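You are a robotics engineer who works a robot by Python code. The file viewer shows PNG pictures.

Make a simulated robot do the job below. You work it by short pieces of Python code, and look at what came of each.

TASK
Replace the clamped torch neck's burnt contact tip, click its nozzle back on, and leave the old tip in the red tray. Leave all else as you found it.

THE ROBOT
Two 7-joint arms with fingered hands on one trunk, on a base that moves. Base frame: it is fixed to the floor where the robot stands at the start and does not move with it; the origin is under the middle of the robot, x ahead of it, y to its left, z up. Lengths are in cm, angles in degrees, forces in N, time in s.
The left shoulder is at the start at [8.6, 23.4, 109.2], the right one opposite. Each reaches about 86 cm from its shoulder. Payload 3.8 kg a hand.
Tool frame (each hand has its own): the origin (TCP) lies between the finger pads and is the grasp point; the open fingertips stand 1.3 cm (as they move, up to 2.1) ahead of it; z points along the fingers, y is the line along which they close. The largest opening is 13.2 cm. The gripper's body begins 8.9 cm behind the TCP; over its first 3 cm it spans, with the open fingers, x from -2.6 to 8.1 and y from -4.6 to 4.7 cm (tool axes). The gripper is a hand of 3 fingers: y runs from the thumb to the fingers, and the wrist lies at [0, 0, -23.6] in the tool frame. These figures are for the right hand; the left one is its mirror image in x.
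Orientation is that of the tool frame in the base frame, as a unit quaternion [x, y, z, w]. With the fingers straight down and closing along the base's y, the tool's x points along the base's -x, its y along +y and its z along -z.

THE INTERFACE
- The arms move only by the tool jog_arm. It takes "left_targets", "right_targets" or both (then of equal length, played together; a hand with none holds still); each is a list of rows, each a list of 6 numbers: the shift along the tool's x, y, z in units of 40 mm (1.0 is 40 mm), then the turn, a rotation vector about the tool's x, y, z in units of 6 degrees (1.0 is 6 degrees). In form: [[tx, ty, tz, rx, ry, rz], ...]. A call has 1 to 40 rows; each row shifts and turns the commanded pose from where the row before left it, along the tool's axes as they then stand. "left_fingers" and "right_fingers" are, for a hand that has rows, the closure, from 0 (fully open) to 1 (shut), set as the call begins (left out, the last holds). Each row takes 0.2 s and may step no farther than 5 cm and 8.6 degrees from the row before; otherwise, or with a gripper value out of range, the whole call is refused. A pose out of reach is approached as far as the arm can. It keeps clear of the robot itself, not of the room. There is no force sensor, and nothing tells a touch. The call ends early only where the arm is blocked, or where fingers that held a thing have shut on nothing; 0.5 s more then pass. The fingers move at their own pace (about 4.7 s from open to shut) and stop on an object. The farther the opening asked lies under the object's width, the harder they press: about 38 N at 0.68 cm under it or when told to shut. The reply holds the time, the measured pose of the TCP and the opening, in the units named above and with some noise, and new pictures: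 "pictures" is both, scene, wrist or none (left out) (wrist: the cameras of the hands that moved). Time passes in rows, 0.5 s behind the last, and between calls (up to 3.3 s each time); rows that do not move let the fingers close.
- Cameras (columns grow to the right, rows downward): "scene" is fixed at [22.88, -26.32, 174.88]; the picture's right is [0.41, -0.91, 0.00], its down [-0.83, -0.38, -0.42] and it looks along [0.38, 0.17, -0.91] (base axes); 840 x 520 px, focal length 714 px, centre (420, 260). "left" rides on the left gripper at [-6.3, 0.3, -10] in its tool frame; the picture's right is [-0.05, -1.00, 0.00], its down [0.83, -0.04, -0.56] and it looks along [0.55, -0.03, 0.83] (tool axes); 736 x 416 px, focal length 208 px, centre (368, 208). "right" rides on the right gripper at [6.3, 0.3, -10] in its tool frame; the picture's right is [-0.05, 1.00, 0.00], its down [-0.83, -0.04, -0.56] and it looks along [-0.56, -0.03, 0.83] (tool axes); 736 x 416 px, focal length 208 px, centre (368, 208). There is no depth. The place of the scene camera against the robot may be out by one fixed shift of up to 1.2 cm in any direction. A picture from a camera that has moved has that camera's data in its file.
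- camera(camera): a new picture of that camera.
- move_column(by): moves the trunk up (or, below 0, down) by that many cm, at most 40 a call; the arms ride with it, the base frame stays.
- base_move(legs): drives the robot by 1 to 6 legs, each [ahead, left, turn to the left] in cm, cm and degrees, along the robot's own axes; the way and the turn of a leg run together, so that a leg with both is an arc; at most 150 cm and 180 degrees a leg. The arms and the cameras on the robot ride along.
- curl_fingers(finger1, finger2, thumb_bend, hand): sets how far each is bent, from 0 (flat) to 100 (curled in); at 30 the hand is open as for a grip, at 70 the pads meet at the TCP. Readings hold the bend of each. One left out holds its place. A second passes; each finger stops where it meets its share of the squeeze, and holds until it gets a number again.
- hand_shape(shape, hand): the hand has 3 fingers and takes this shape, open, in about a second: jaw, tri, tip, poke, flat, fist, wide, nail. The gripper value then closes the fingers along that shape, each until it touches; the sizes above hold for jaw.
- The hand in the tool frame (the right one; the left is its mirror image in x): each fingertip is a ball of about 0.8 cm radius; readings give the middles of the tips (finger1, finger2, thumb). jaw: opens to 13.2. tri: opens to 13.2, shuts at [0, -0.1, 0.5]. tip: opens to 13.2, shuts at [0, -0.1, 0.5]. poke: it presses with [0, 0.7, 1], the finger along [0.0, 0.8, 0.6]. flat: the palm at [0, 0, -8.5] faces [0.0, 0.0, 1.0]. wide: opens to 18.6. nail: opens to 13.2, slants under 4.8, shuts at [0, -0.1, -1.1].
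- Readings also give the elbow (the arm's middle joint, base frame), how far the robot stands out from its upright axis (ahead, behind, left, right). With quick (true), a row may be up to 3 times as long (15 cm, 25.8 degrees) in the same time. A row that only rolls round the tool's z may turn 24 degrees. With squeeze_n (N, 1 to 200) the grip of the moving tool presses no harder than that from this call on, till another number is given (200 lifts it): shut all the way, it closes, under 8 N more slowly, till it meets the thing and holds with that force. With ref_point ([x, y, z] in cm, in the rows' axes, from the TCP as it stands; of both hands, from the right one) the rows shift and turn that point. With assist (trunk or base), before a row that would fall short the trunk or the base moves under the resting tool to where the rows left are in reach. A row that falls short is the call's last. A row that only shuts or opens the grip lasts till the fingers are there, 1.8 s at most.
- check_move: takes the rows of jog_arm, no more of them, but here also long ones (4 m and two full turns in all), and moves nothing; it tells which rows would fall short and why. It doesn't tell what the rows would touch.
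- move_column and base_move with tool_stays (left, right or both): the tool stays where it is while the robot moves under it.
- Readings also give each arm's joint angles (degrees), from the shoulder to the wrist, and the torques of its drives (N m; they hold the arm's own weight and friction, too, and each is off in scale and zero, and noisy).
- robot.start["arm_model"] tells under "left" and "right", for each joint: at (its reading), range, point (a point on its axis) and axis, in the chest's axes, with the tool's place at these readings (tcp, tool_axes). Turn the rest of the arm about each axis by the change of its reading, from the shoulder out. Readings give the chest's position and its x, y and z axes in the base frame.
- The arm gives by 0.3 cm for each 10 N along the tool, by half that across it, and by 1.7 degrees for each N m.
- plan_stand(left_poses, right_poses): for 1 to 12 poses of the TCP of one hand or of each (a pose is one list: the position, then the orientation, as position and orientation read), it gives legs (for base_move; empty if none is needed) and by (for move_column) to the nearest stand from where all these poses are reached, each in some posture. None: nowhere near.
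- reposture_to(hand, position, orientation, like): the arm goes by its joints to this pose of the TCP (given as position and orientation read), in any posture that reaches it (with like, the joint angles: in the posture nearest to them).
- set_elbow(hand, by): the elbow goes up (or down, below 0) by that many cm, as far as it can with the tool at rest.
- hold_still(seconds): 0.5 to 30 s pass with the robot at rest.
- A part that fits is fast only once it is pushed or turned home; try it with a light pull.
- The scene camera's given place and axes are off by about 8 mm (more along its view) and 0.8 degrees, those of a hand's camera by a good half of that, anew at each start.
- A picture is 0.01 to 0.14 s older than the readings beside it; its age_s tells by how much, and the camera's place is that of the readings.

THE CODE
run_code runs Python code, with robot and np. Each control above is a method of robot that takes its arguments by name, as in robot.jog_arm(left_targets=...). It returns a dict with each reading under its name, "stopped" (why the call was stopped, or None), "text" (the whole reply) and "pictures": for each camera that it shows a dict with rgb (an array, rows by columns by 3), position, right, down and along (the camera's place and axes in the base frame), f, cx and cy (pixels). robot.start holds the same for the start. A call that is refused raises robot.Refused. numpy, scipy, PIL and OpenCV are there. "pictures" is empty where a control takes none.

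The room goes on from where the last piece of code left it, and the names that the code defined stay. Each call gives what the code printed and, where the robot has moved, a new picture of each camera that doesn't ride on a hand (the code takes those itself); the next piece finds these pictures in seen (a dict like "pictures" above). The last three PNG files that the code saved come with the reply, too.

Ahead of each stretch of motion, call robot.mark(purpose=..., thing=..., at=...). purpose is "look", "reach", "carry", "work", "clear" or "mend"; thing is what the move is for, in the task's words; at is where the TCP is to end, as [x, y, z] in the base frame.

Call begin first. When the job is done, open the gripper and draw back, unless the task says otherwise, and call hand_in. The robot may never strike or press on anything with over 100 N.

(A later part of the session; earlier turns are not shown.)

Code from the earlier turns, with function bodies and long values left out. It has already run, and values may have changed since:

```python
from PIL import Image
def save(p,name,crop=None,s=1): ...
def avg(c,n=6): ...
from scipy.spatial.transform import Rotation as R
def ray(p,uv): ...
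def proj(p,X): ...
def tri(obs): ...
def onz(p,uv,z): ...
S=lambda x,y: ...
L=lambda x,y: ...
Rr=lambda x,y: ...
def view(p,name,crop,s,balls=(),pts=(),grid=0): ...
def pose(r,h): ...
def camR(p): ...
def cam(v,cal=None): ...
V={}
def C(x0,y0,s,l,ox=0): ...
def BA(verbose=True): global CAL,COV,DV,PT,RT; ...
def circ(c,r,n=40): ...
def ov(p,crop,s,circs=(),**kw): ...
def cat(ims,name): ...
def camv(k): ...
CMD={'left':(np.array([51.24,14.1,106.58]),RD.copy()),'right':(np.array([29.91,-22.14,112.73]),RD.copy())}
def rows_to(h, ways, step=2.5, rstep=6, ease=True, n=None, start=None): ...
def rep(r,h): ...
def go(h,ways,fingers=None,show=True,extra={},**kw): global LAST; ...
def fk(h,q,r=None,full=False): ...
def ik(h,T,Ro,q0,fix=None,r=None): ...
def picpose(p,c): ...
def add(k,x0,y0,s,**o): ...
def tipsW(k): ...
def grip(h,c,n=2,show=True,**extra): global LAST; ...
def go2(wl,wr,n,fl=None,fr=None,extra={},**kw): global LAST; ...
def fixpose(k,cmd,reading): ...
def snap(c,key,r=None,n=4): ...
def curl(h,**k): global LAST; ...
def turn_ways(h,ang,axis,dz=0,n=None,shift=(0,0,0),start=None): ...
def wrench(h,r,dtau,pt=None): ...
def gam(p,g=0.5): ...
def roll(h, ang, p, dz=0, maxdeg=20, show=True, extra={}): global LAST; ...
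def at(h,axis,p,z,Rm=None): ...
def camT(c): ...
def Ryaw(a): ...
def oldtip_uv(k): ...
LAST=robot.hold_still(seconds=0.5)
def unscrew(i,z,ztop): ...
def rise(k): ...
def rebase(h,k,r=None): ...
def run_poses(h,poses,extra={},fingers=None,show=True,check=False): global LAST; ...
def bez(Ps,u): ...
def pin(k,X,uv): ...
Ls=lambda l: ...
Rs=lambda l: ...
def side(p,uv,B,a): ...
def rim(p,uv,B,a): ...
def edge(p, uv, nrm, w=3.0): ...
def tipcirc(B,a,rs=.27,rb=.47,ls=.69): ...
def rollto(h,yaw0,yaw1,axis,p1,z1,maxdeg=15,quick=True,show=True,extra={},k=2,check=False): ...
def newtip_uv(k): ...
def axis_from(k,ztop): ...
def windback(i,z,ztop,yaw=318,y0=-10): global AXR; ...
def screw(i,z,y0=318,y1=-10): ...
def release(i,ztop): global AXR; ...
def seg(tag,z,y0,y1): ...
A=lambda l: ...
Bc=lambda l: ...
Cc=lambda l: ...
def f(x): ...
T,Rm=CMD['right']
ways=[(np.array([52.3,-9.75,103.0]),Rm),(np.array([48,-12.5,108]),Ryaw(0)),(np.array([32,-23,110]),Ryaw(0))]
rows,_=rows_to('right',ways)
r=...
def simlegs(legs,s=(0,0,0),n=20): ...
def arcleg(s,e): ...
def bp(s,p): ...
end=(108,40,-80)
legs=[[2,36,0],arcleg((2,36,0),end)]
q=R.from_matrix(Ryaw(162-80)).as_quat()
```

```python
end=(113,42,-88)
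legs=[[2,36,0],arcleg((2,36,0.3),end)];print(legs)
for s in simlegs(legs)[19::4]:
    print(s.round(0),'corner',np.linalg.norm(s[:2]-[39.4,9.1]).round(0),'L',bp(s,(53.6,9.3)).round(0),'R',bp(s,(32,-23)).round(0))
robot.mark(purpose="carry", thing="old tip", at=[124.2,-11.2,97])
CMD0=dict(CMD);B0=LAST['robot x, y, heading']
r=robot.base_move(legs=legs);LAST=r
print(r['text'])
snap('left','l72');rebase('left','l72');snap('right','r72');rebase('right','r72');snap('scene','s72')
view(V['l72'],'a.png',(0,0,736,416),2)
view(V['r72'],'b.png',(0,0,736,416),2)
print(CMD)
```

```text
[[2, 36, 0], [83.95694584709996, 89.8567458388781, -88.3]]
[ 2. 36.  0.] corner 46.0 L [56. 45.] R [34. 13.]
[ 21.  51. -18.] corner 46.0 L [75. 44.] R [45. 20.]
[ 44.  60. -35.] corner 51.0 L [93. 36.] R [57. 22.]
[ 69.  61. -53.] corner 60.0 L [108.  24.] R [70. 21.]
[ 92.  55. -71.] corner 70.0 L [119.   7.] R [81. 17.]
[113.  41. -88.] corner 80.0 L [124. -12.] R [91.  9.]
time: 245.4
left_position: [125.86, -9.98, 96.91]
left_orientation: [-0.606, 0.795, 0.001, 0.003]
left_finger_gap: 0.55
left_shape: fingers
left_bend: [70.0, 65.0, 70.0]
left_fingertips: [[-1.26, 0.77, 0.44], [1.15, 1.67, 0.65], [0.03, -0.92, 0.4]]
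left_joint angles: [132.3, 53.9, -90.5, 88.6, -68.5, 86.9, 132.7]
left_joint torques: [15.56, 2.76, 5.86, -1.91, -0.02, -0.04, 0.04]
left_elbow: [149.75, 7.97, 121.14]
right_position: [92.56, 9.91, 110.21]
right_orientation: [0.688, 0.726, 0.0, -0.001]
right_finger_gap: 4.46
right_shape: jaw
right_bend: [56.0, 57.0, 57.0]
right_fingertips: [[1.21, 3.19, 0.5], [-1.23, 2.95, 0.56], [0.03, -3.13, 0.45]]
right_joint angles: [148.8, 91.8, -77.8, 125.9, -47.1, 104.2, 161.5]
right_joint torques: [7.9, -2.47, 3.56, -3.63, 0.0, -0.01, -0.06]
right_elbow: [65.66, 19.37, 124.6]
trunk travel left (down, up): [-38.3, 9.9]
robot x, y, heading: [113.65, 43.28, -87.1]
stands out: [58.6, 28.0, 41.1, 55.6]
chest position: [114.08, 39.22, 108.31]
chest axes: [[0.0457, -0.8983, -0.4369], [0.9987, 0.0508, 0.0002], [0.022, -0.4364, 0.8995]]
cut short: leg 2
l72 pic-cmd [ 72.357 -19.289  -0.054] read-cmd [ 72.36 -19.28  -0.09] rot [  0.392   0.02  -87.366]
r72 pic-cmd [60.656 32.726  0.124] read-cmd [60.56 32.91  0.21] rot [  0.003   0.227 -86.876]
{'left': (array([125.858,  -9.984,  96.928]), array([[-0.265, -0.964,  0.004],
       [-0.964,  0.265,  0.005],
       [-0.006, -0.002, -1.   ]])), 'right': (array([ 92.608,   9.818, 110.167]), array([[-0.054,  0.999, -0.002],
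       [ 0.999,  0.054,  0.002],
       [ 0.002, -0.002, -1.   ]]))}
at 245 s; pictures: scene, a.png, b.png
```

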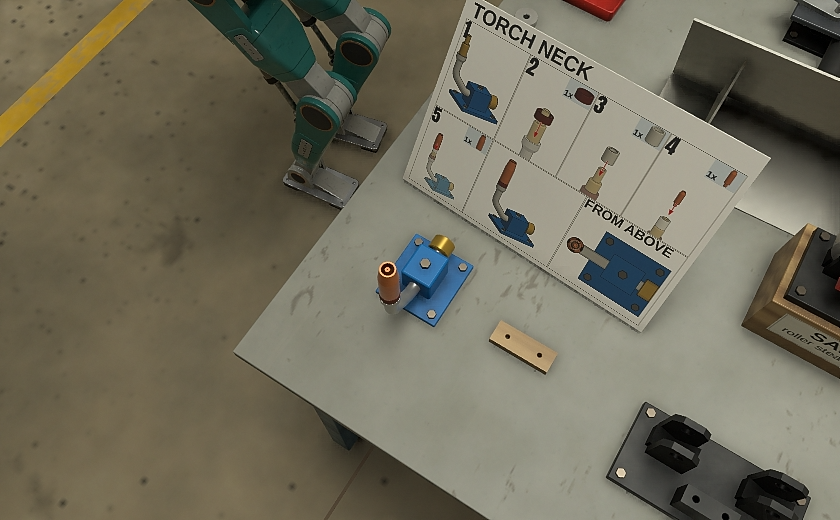

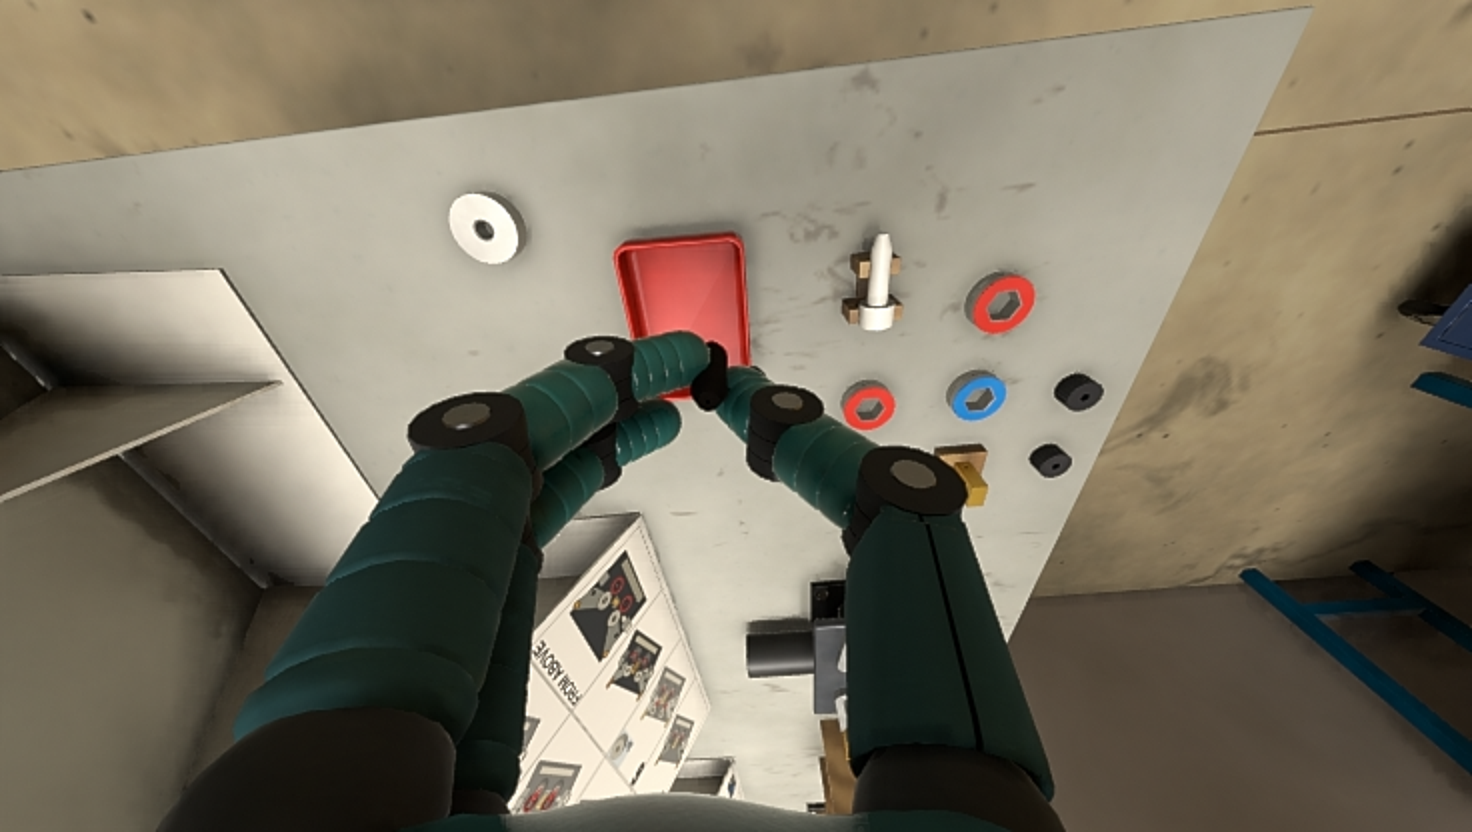

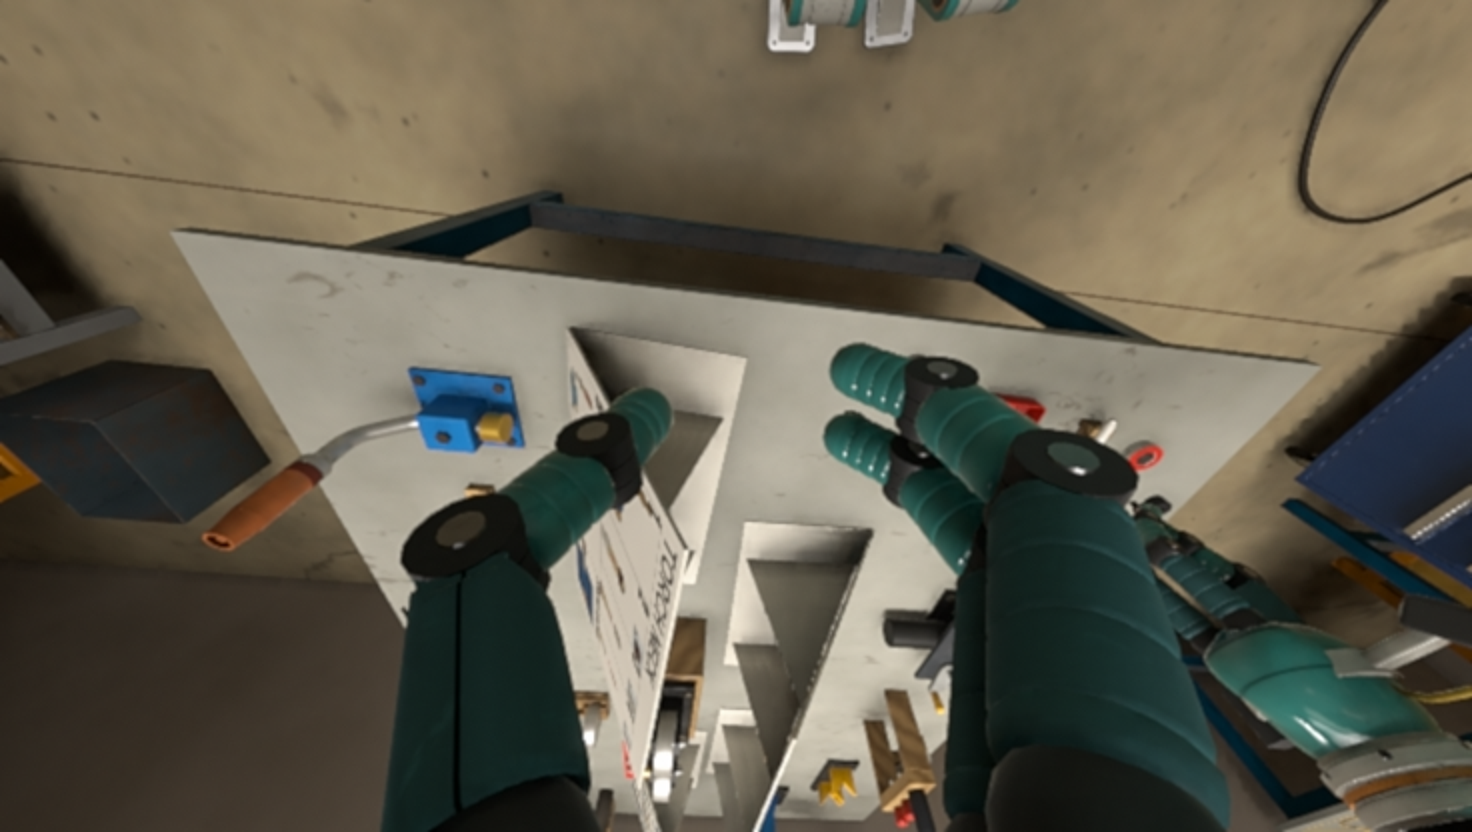

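```python
print(r['stopped'],{k:r[k] for k in r if 'cut' in k})
a=np.array(V['s71']['rgb'],float);b=np.array(V['s72']['rgb'],float)
Image.fromarray(np.clip(np.abs(a-b)*4,0,255).astype(np.uint8)).save('b.png')
view(V['l72'],'a.png',(290,105,400,215),9)
pl=cam(V['l72']);ps=cam(V['s72']);pr=cam(V['r72'])
for z in (78,80,80.5,81):
    print(z,[onz(pl,np.array(uv)/2,z).round(1) for uv in [(613,241),(742,232),(752,395),(668,400)]], 'scene rim',onz(ps,(490+975/8,105/8),z).round(1))
print('scene bottom',onz(ps,(490+945/8,175/8),78))
print('spool',tri([(pl,(484/2,229/2)),(ps,(490+292/8,132/8))]))
view(V['r72'],'c.png',(480,180,600,280),8)
```

```text
None {'cut short': 'leg 2'}
78 [array([90.2, -0. , 78. ]), array([98.5, -1.3, 78. ]), array([ 96.8, -13.5,  78. ]), array([ 90. , -12.4,  78. ])] scene rim [120.8 -18.2  78. ]
80 [array([90.8,  0.2, 80. ]), array([98.6, -1. , 80. ]), array([ 96.9, -12.3,  80. ]), array([ 90.6, -11.3,  80. ])] scene rim [118.7 -18.4  80. ]
80.5 [array([91. ,  0.3, 80.5]), array([98.6, -0.9, 80.5]), array([ 96.9, -12. ,  80.5]), array([ 90.8, -11. ,  80.5])] scene rim [118.2 -18.5  80.5]
81 [array([91.1,  0.3, 81. ]), array([98.6, -0.8, 81. ]), array([ 97. , -11.7,  81. ]), array([ 90.9, -10.7,  81. ])] scene rim [117.7 -18.5  81. ]
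scene bottom [118.589 -18.296  78.   ]
spool (array([94.746, -3.069, 97.373]), [6.41, 6.41])
at 245 s; pictures: b.png, a.png, c.png
```

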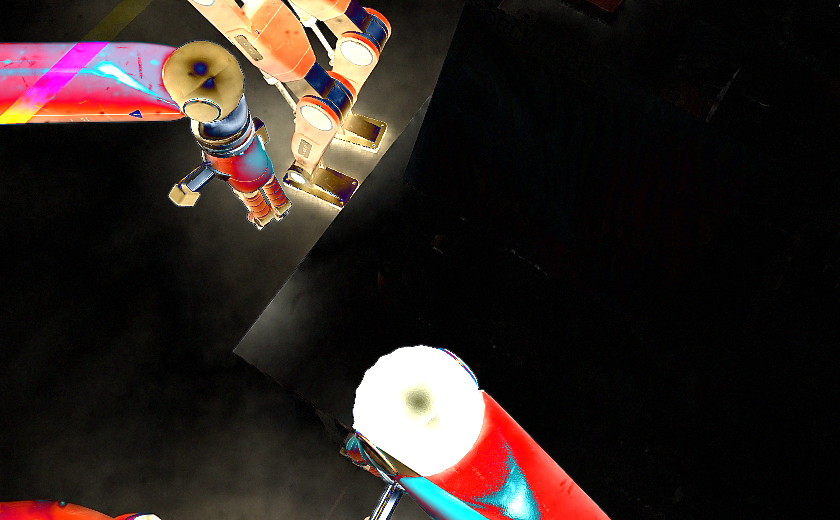

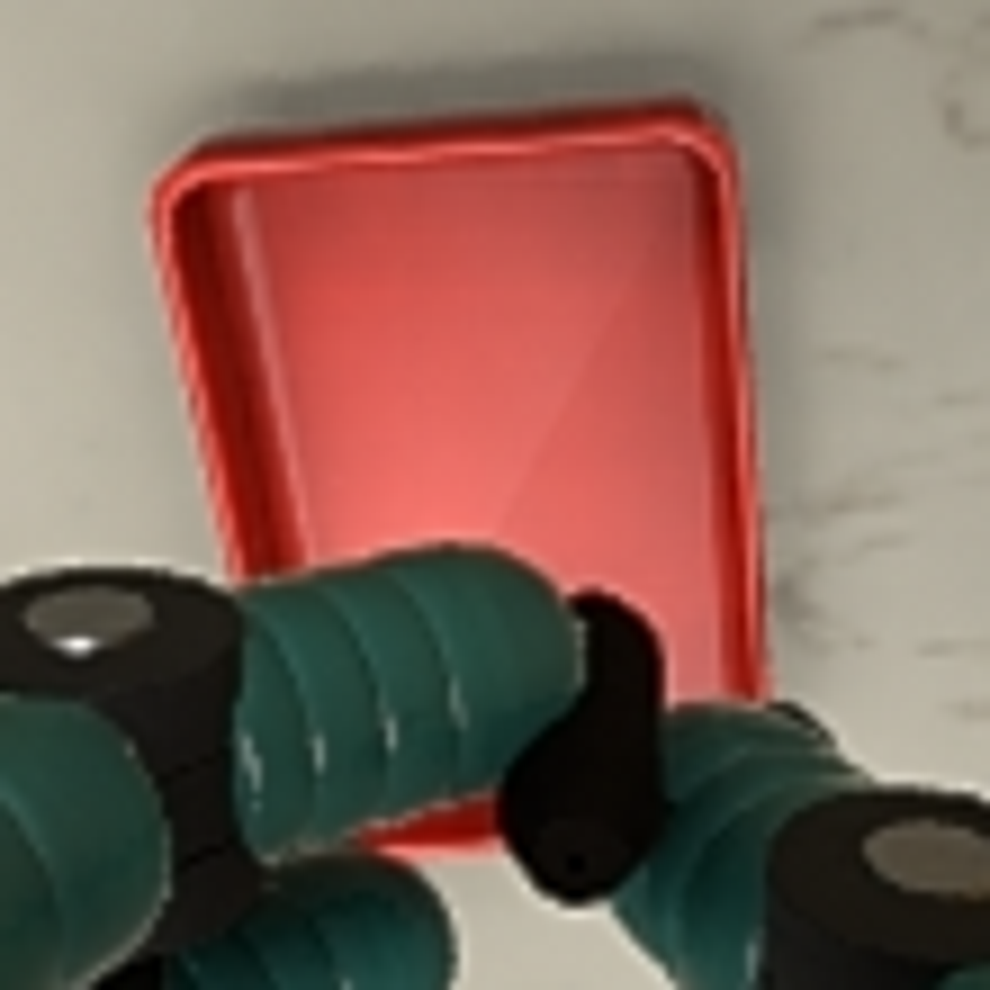

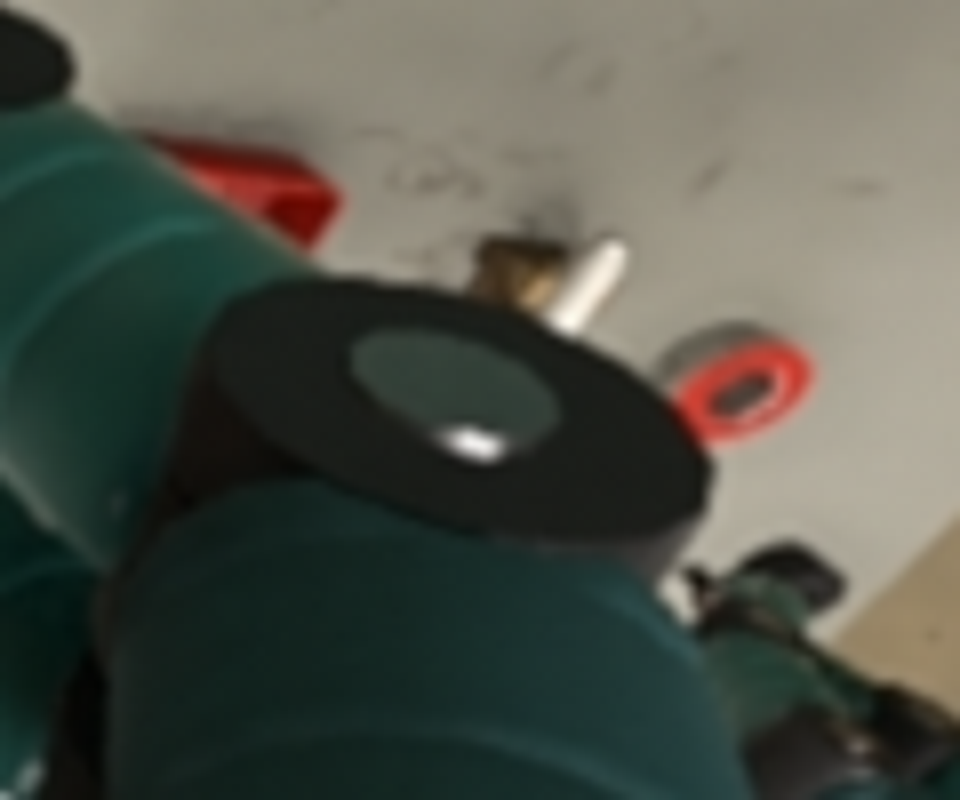

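```python
snap('left','l73');snap('right','r73')
pl=cam(V['l73']);pr=cam(V['r73'])
for z in (78,80,80.5,81):
    print(z,[onz(pl,np.array(uv)/2,z).round(1) for uv in [(613,243),(742,235),(754,392),(668,399)]], 'scene rim',onz(ps,(490+975/8,105/8),z).round(1))
print('spool',tri([(pl,(484/2,229/2)),(ps,(490+292/8,132/8))]))
print('ring',tri([(pl,(1003/2,304/2)),(pr,(480+745/8,180+395/8))]))
print('corner rim',tri([(pl,(290+718/9,105+138/9)),(pr,(480+338/8,180+195/8))]))
print('bench corner',tri([(pl,(1311/2,7/2)),(pr,(1318/2,365/2))]))
print('scuff',tri([(pl,(1018/2,187/2)),(pr,(480+860/8,180+188/8))]))
print('scuff2',tri([(pl,(941/2,200/2)),(pr,(480+708/8,180+178/8))]))
```

```text
l73 pic-cmd [-0.002 -0.004  0.018] read-cmd [ 0.002  0.004 -0.018] rot [-0.01  -0.009 -0.   ]
r73 pic-cmd [ 0.048 -0.092 -0.043] read-cmd [-0.048  0.092  0.043] rot [0.022 0.021 0.015]
78 [array([119.1,  -7.9,  78. ]), array([127.4,  -9.2,  78. ]), array([125.9, -20.9,  78. ]), array([119., -20.,  78.])] scene rim [120.8 -18.2  78. ]
80 [array([119.7,  -7.6,  80. ]), array([127.5,  -8.9,  80. ]), array([126. , -19.8,  80. ]), array([119.6, -18.9,  80. ])] scene rim [118.7 -18.4  80. ]
80.5 [array([119.9,  -7.5,  80.5]), array([127.5,  -8.8,  80.5]), array([126.1, -19.5,  80.5]), array([119.8, -18.6,  80.5])] scene rim [118.2 -18.5  80.5]
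81 [array([120. ,  -7.5,  81. ]), array([127.5,  -8.7,  81. ]), array([126.1, -19.2,  81. ]), array([119.9, -18.4,  81. ])] scene rim [117.7 -18.5  81. ]
spool (array([112.257,  -5.271,  79.418]), [0.06, 0.06])
ring (array([143.469, -16.808,  80.116]), [0.02, 0.02])
corner rim (array([127.263,  -9.057,  80.566]), [0.0, 0.0])
bench corner (array([158.579,  -5.016,  77.663]), [0.01, 0.01])
scuff (array([144.291, -10.089,  78.677]), [0.06, 0.06])
scuff2 (array([139.832,  -9.848,  78.481]), [0.04, 0.04])
at 245 s; pictures: none, as the robot has not moved
```

```python
T,Rm=CMD['left']
ways=[np.array([123.3,-13.8,86.0]),np.array([123.1,-14.1,80.8])]
rows,_=rows_to('left',ways,step=2.2)
ck=robot.check_move(left_targets=rows);print(ck['text'])
if 'every row is in reach' in ck['text']:
    robot.mark(purpose="carry", thing="old tip", at=[123.1,-14.1,80.8])
    r=go('left',ways,step=2.2)
    snap('left','l74');snap('right','r74');snap('scene','s74')
    view(V['l74'],'a.png',(0,0,736,416),2)
    view(V['s74'],'b.png',(490,0,650,60),8)
```

```text
every row is in reach
left fingertips at the last pose, as now bent (base frame): [[122.7, -12.8, 80.3], [121.2, -14.9, 80.1], [124.0, -14.4, 80.3]]
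left t 247.9 stop None pos [123.14 -14.1   80.78] err [ 0.04  0.   -0.02] rot [0.02 0.02 0.  ] gap 0.54 bend [70.0, 65.0, 70.0] tips [[-1.17, 0.78, 0.32], [1.15, 1.67, 0.65], [0.03, -0.92, 0.4]] 
   q [117.9, 41.4, -95.0, 77.3, -78.4, 73.8, 130.6] tau [16.25, 4.27, 5.01, -0.92, -0.09, -0.07, 0.15] chest [114.11, 39.21, 108.31]
l74 pic-cmd [ 0.077  0.067 -0.001] read-cmd [ 0.04  0.   -0.02] rot [-0.034 -0.002  0.016]
r74 pic-cmd [ 0.077 -0.095 -0.041] read-cmd [-0.008  0.082  0.053] rot [0.006 0.028 0.016]
at 248 s; pictures: scene, a.png, b.png
```

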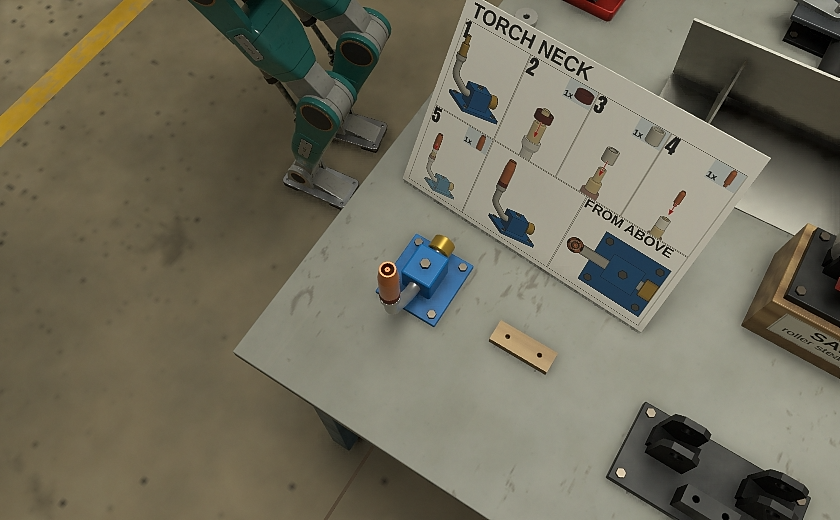

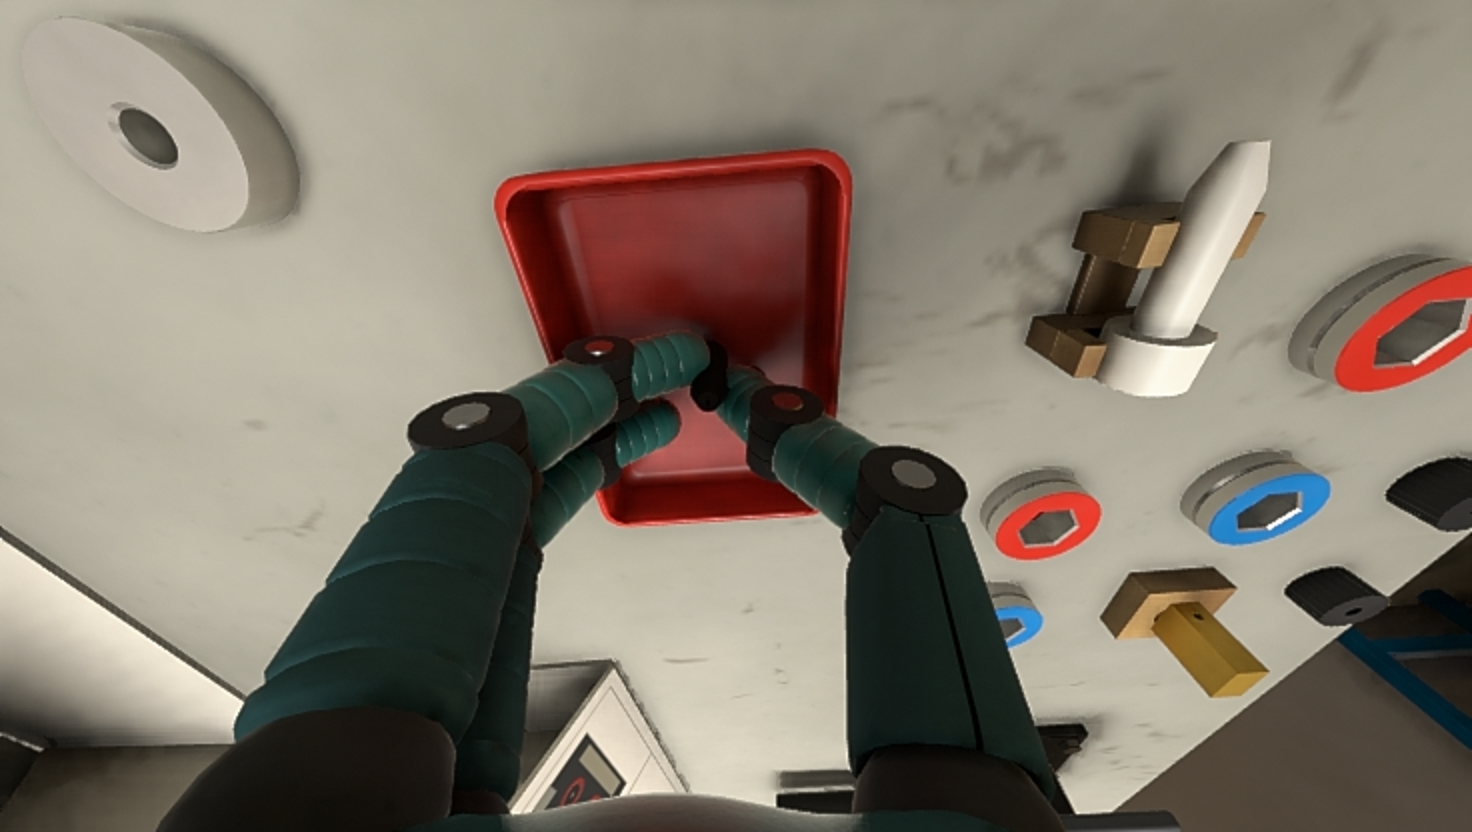

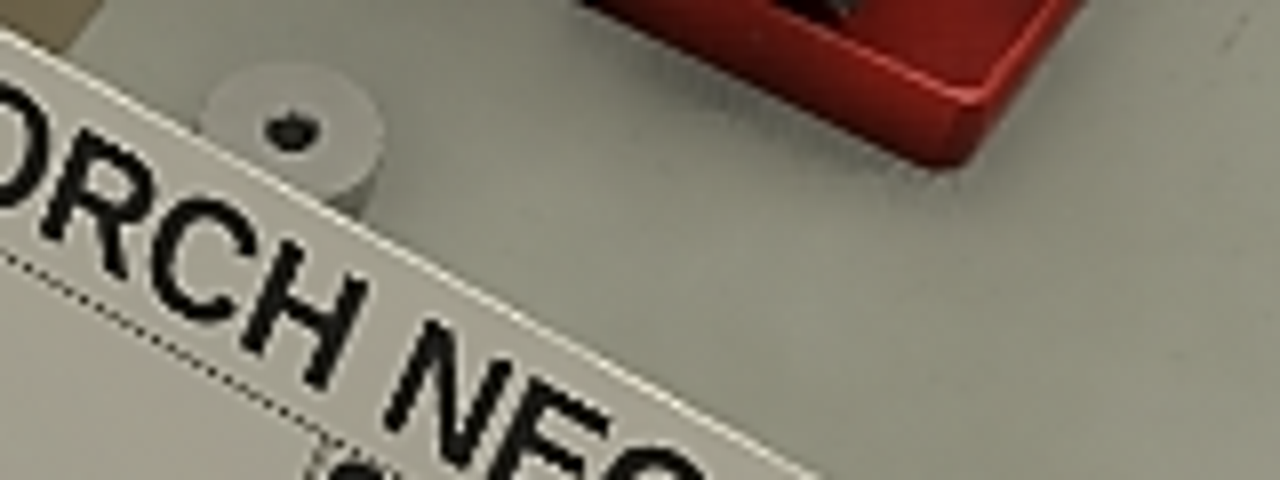

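```python
p4=cam(V['l74'])
zs=[]
for a,b in [((941,200),(1352,68)),((683,513),(682,660)),((794,234),(955,170))]:
    X,e=tri([(pl,np.array(a)/2),(p4,np.array(b)/2)]);print(X,e);zs.append(X[2])
gap=80.78-2.15-(np.median(zs)+0.25);print('gap',gap)
if gap<0.65:
    robot.mark(purpose="clear", thing="old tip", at=[123.1,-14.1,80.8])
    r=curl('left',finger1=65,thumb_bend=65)
    snap('left','l75')
    view(V['l75'],'a.png',(230,60,450,280),4)
```

```text
[139.994  -9.999  78.069] [0.04, 0.04]
[116.483 -32.73   78.116] [0.01, 0.01]
[130.768 -10.035  77.996] [0.12, 0.12]
gap 0.31147077776435594
left t 249.1 stop None pos [123.07 -14.09  80.55] err [-0.03  0.01 -0.25] rot [0.02 0.02 0.  ] gap 1.97 bend [65.0, 65.0, 66.0] tips [[-1.21, 1.58, 0.49], [1.15, 1.67, 0.65], [0.05, -1.67, 0.43]] 
   q [117.9, 41.4, -95.1, 77.3, -78.4, 73.7, 130.6] tau [17.51, 4.43, 5.18, -1.63, -0.01, 0.07, 0.08] chest [114.12, 39.19, 108.31]
l75 pic-cmd [ 0.07   0.061 -0.212] read-cmd [-0.03  0.01 -0.25] rot [-0.111  0.046  0.122]
at 249 s; pictures: scene, a.png
```

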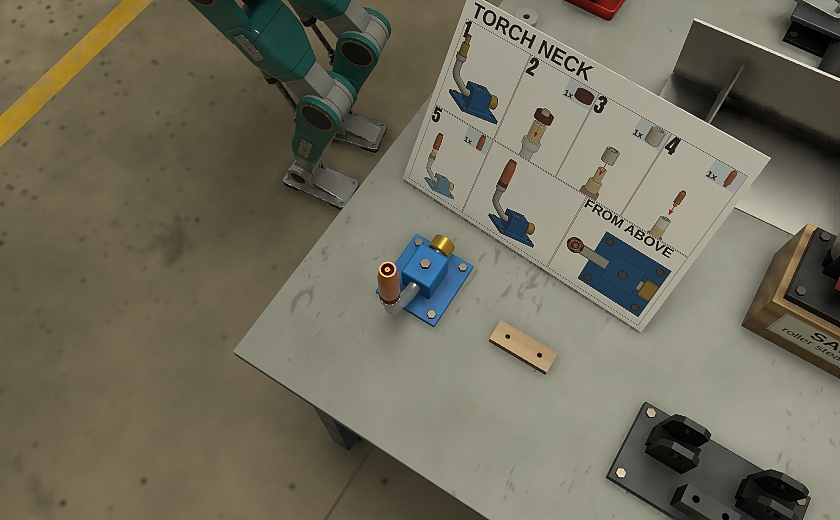

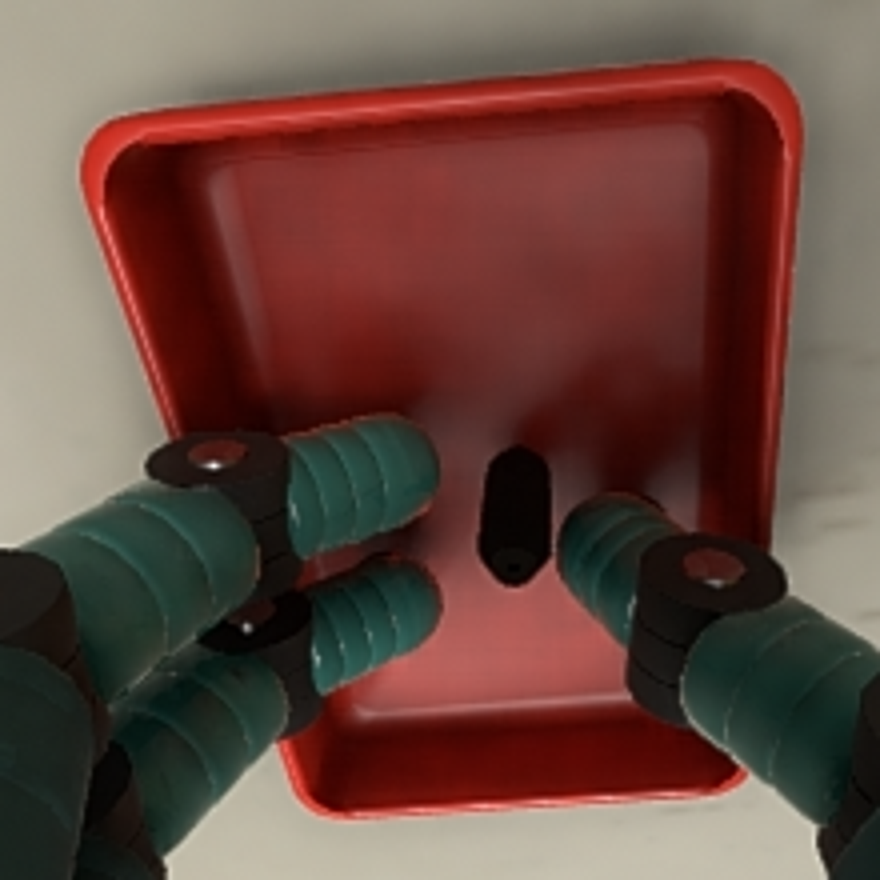

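```python
robot.mark(purpose="clear", thing="old tip", at=[126,-3,100])
r=go('left',[np.array([123.15,-14.1,87.0])],n=4)
r=go('left',[np.array([123.6,-12.5,93.0]),np.array([126,-3,100.0])],fingers=0.45,step=2.8)
snap('left','l76');snap('right','r76');snap('scene','s76')
view(V['l76'],'a.png',(0,0,736,416),2)
p=cam(V['l76']);u,v=proj(p,[123,-13.7,79]).astype(int)
cat([view(V['l76'],None,(u-50,v-50,u+50,v+50),6),view(V['r76'],None,(85,190,185,290),6),view(V['s76'],None,(350,235,450,335),6)],'b.png')
a=np.array(V['s76']['rgb'],float);b=np.array(robot.start['pictures']['scene']['rgb'],float)
cat([Image.fromarray(b.astype(np.uint8)),Image.fromarray(np.clip(np.abs(a-b)*3,0,255).astype(np.uint8))],'c.png')
```

```text
left t 250.5 stop None pos [123.31 -14.27  86.76] err [ 0.16 -0.17 -0.24] rot [0.02 0.02 0.  ] gap 2.06 bend [65.0, 65.0, 65.0] tips [[-1.21, 1.58, 0.49], [1.15, 1.67, 0.65], [0.05, -1.67, 0.43]] 
   q [122.8, 43.6, -92.5, 77.5, -75.1, 79.6, 129.6] tau [17.79, 3.43, 5.8, -1.93, 0.1, 0.16, 0.03] chest [114.12, 39.2, 108.31]
left t 252.6 stop None pos [126.03  -2.97  99.95] err [ 0.03  0.03 -0.05] rot [-0.14  0.04  0.  ] gap 7.2 bend [48.0, 48.0, 49.0] tips [[-1.19, 4.39, 0.65], [1.14, 4.31, 0.56], [-0.03, -4.41, 0.4]] 
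   q [135.7, 60.8, -87.1, 104.5, -65.5, 88.2, 143.1] tau [13.89, 2.63, 6.08, -2.85, 0.16, 0.18, 0.0] chest [114.02, 39.03, 108.5]
l76 pic-cmd [ 0.056  0.072 -0.002] read-cmd [ 0.03  0.03 -0.05] rot [-0.     0.136  0.042]
r76 pic-cmd [ 0.068 -0.11  -0.054] read-cmd [-0.018  0.072  0.043] rot [ 0.034  0.011 -0.001]
at 253 s; pictures: scene, a.png, b.png, c.png
```

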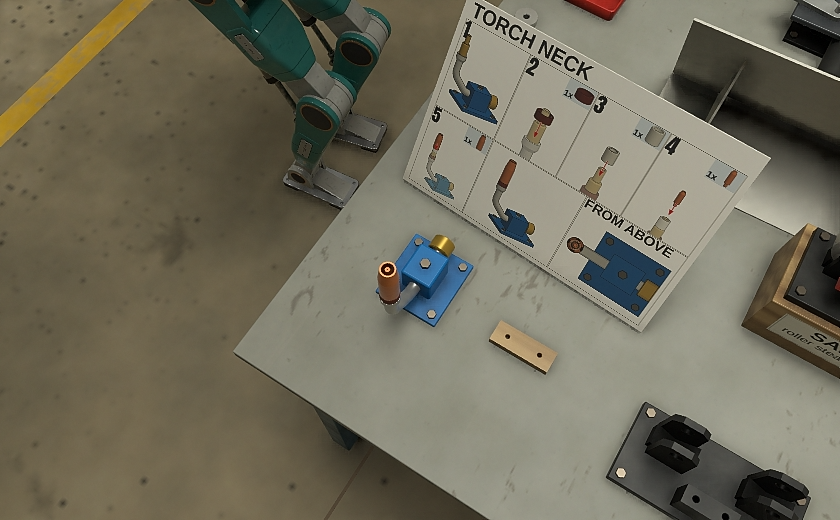

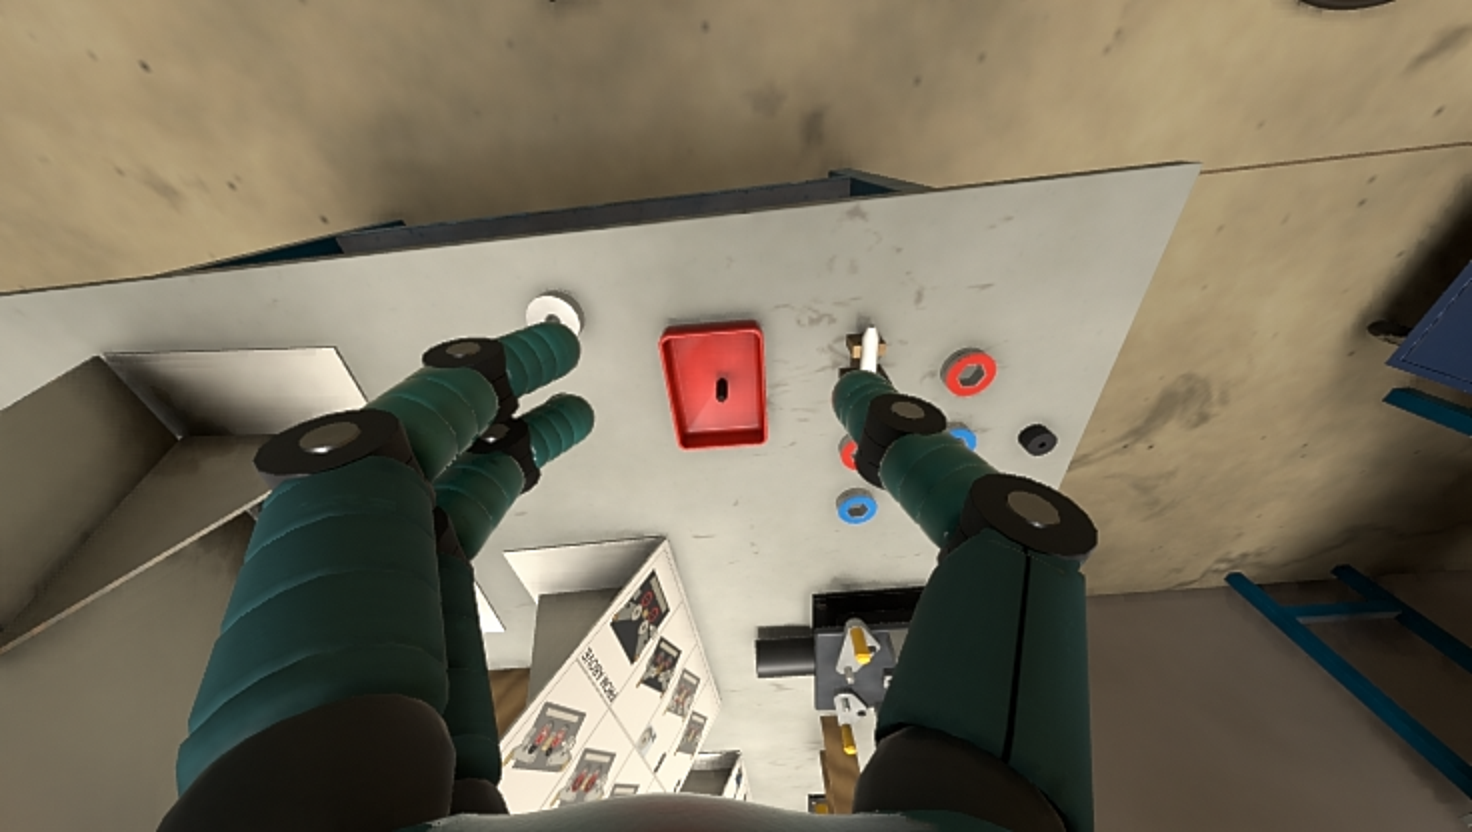

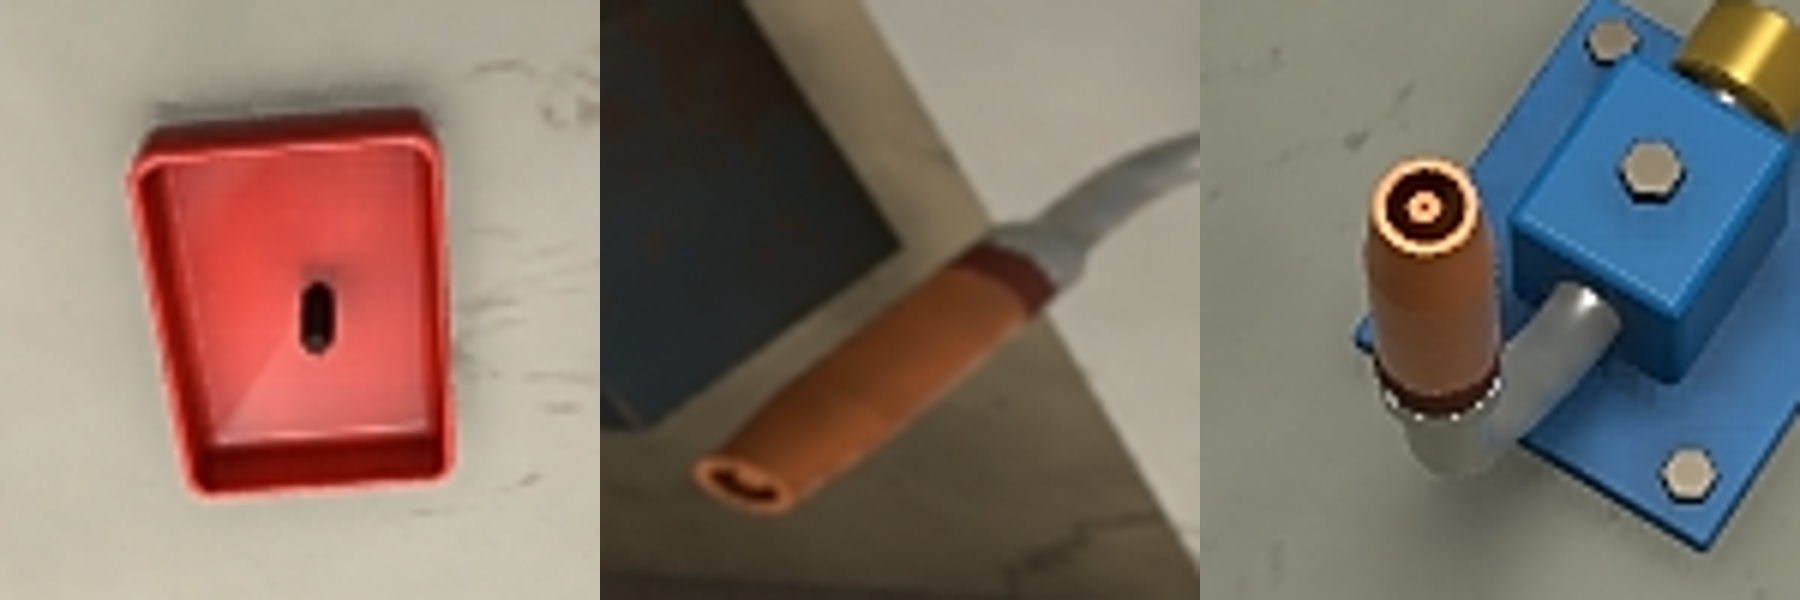

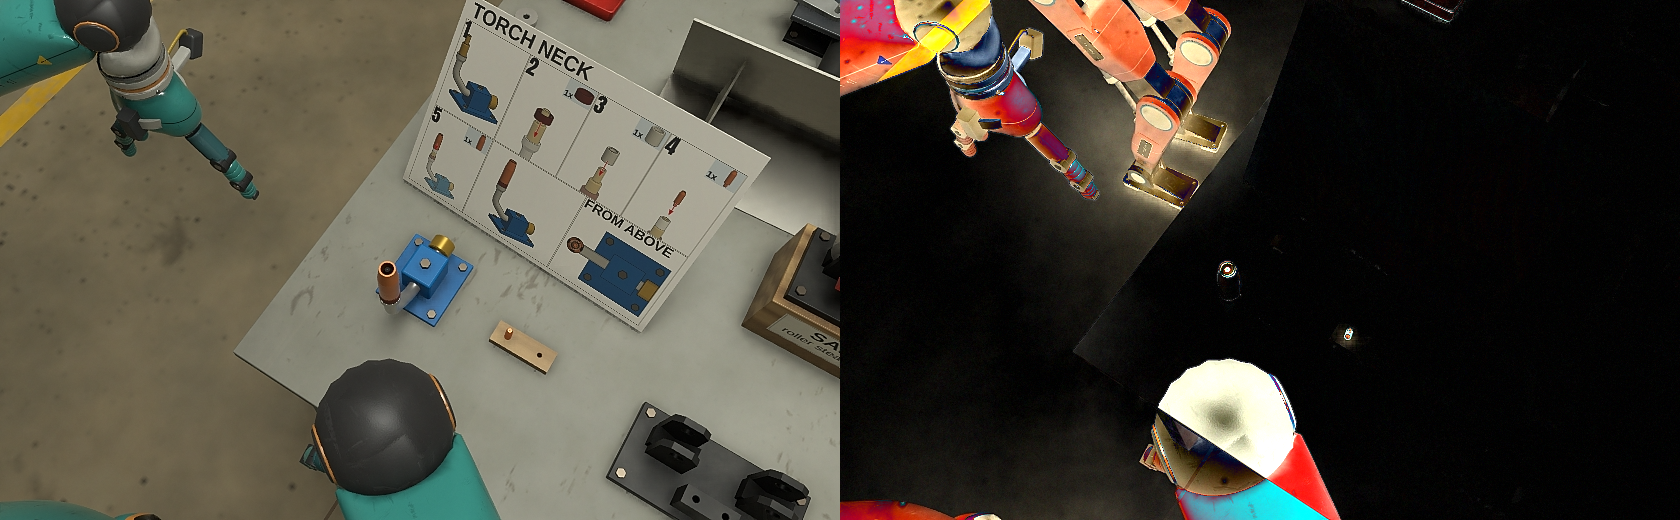

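```python
s0=robot.start['pictures']['scene']
cat([view(p,None,(555,0,635,30),5) for p in (s0,V['s72'],V['s74'],V['s76'])],'a.png')
cat([view(p,None,(368,252,412,322),10) for p in (s0,V['s71'],V['s76'])],'b.png')
def redarea(p):
    a=np.array(p['rgb'],float)[0:30,555:635];return ((a[...,0]-a[...,1])>25).sum()
print([redarea(p) for p in (s0,V['s71'],V['s72'],V['s74'],V['s76'])])
def noz(p):
    a=np.array(p['rgb'],float)[255:312,372:404];m=(a[...,0]-a[...,2])>30
    from scipy.ndimage import binary_fill_holes
    m=binary_fill_holes(m);y,x=np.nonzero(m[:25]);return m.sum(),x.mean().round(2),y.mean().round(2)
print([noz(p) for p in (s0,V['s71'],V['s76'])])
```

```text
[np.int64(689), np.int64(690), np.int64(690), np.int64(677), np.int64(654)]
[(np.int64(734), np.float64(14.67), np.float64(15.56)), (np.int64(731), np.float64(15.05), np.float64(15.83)), (np.int64(738), np.float64(15.02), np.float64(15.85))]
at 253 s; pictures: a.png, b.png
```

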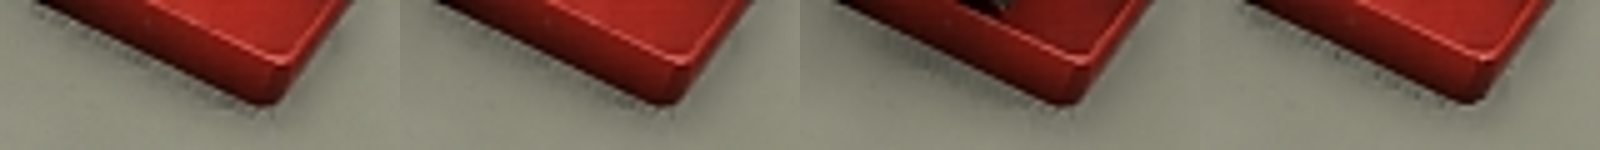

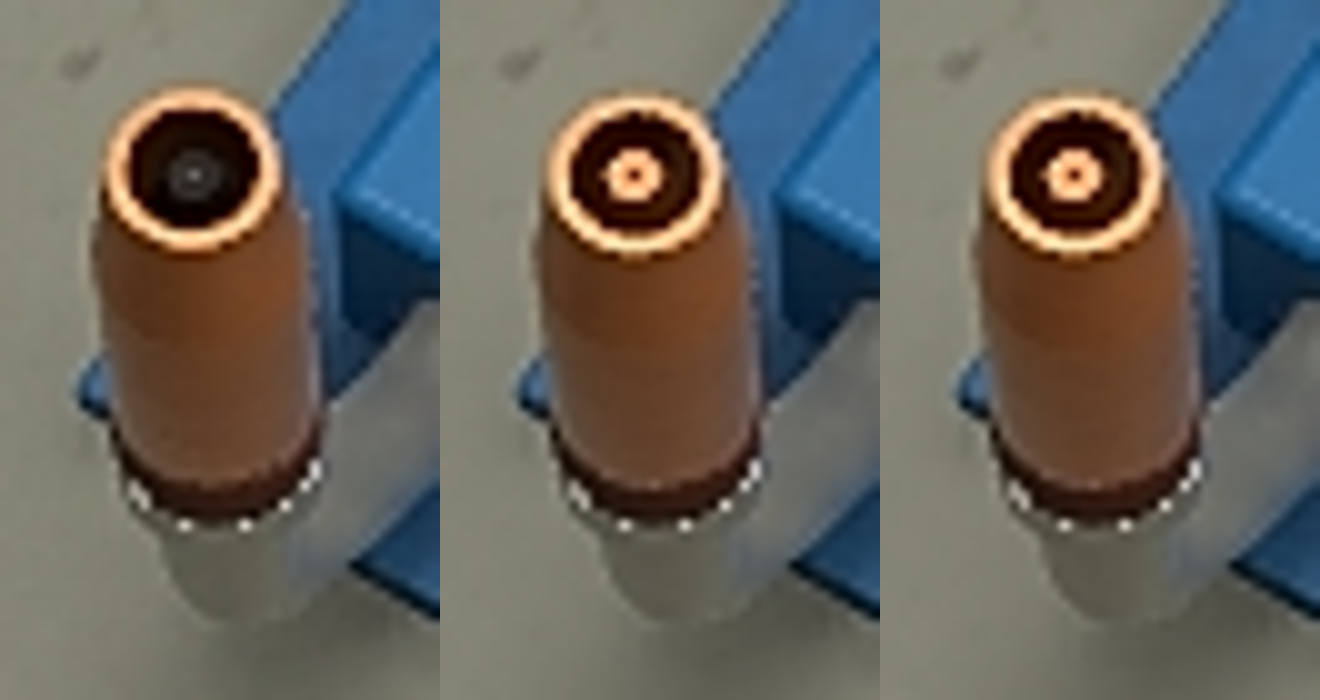

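Request:
hand_in()

```text
Handed in.
```

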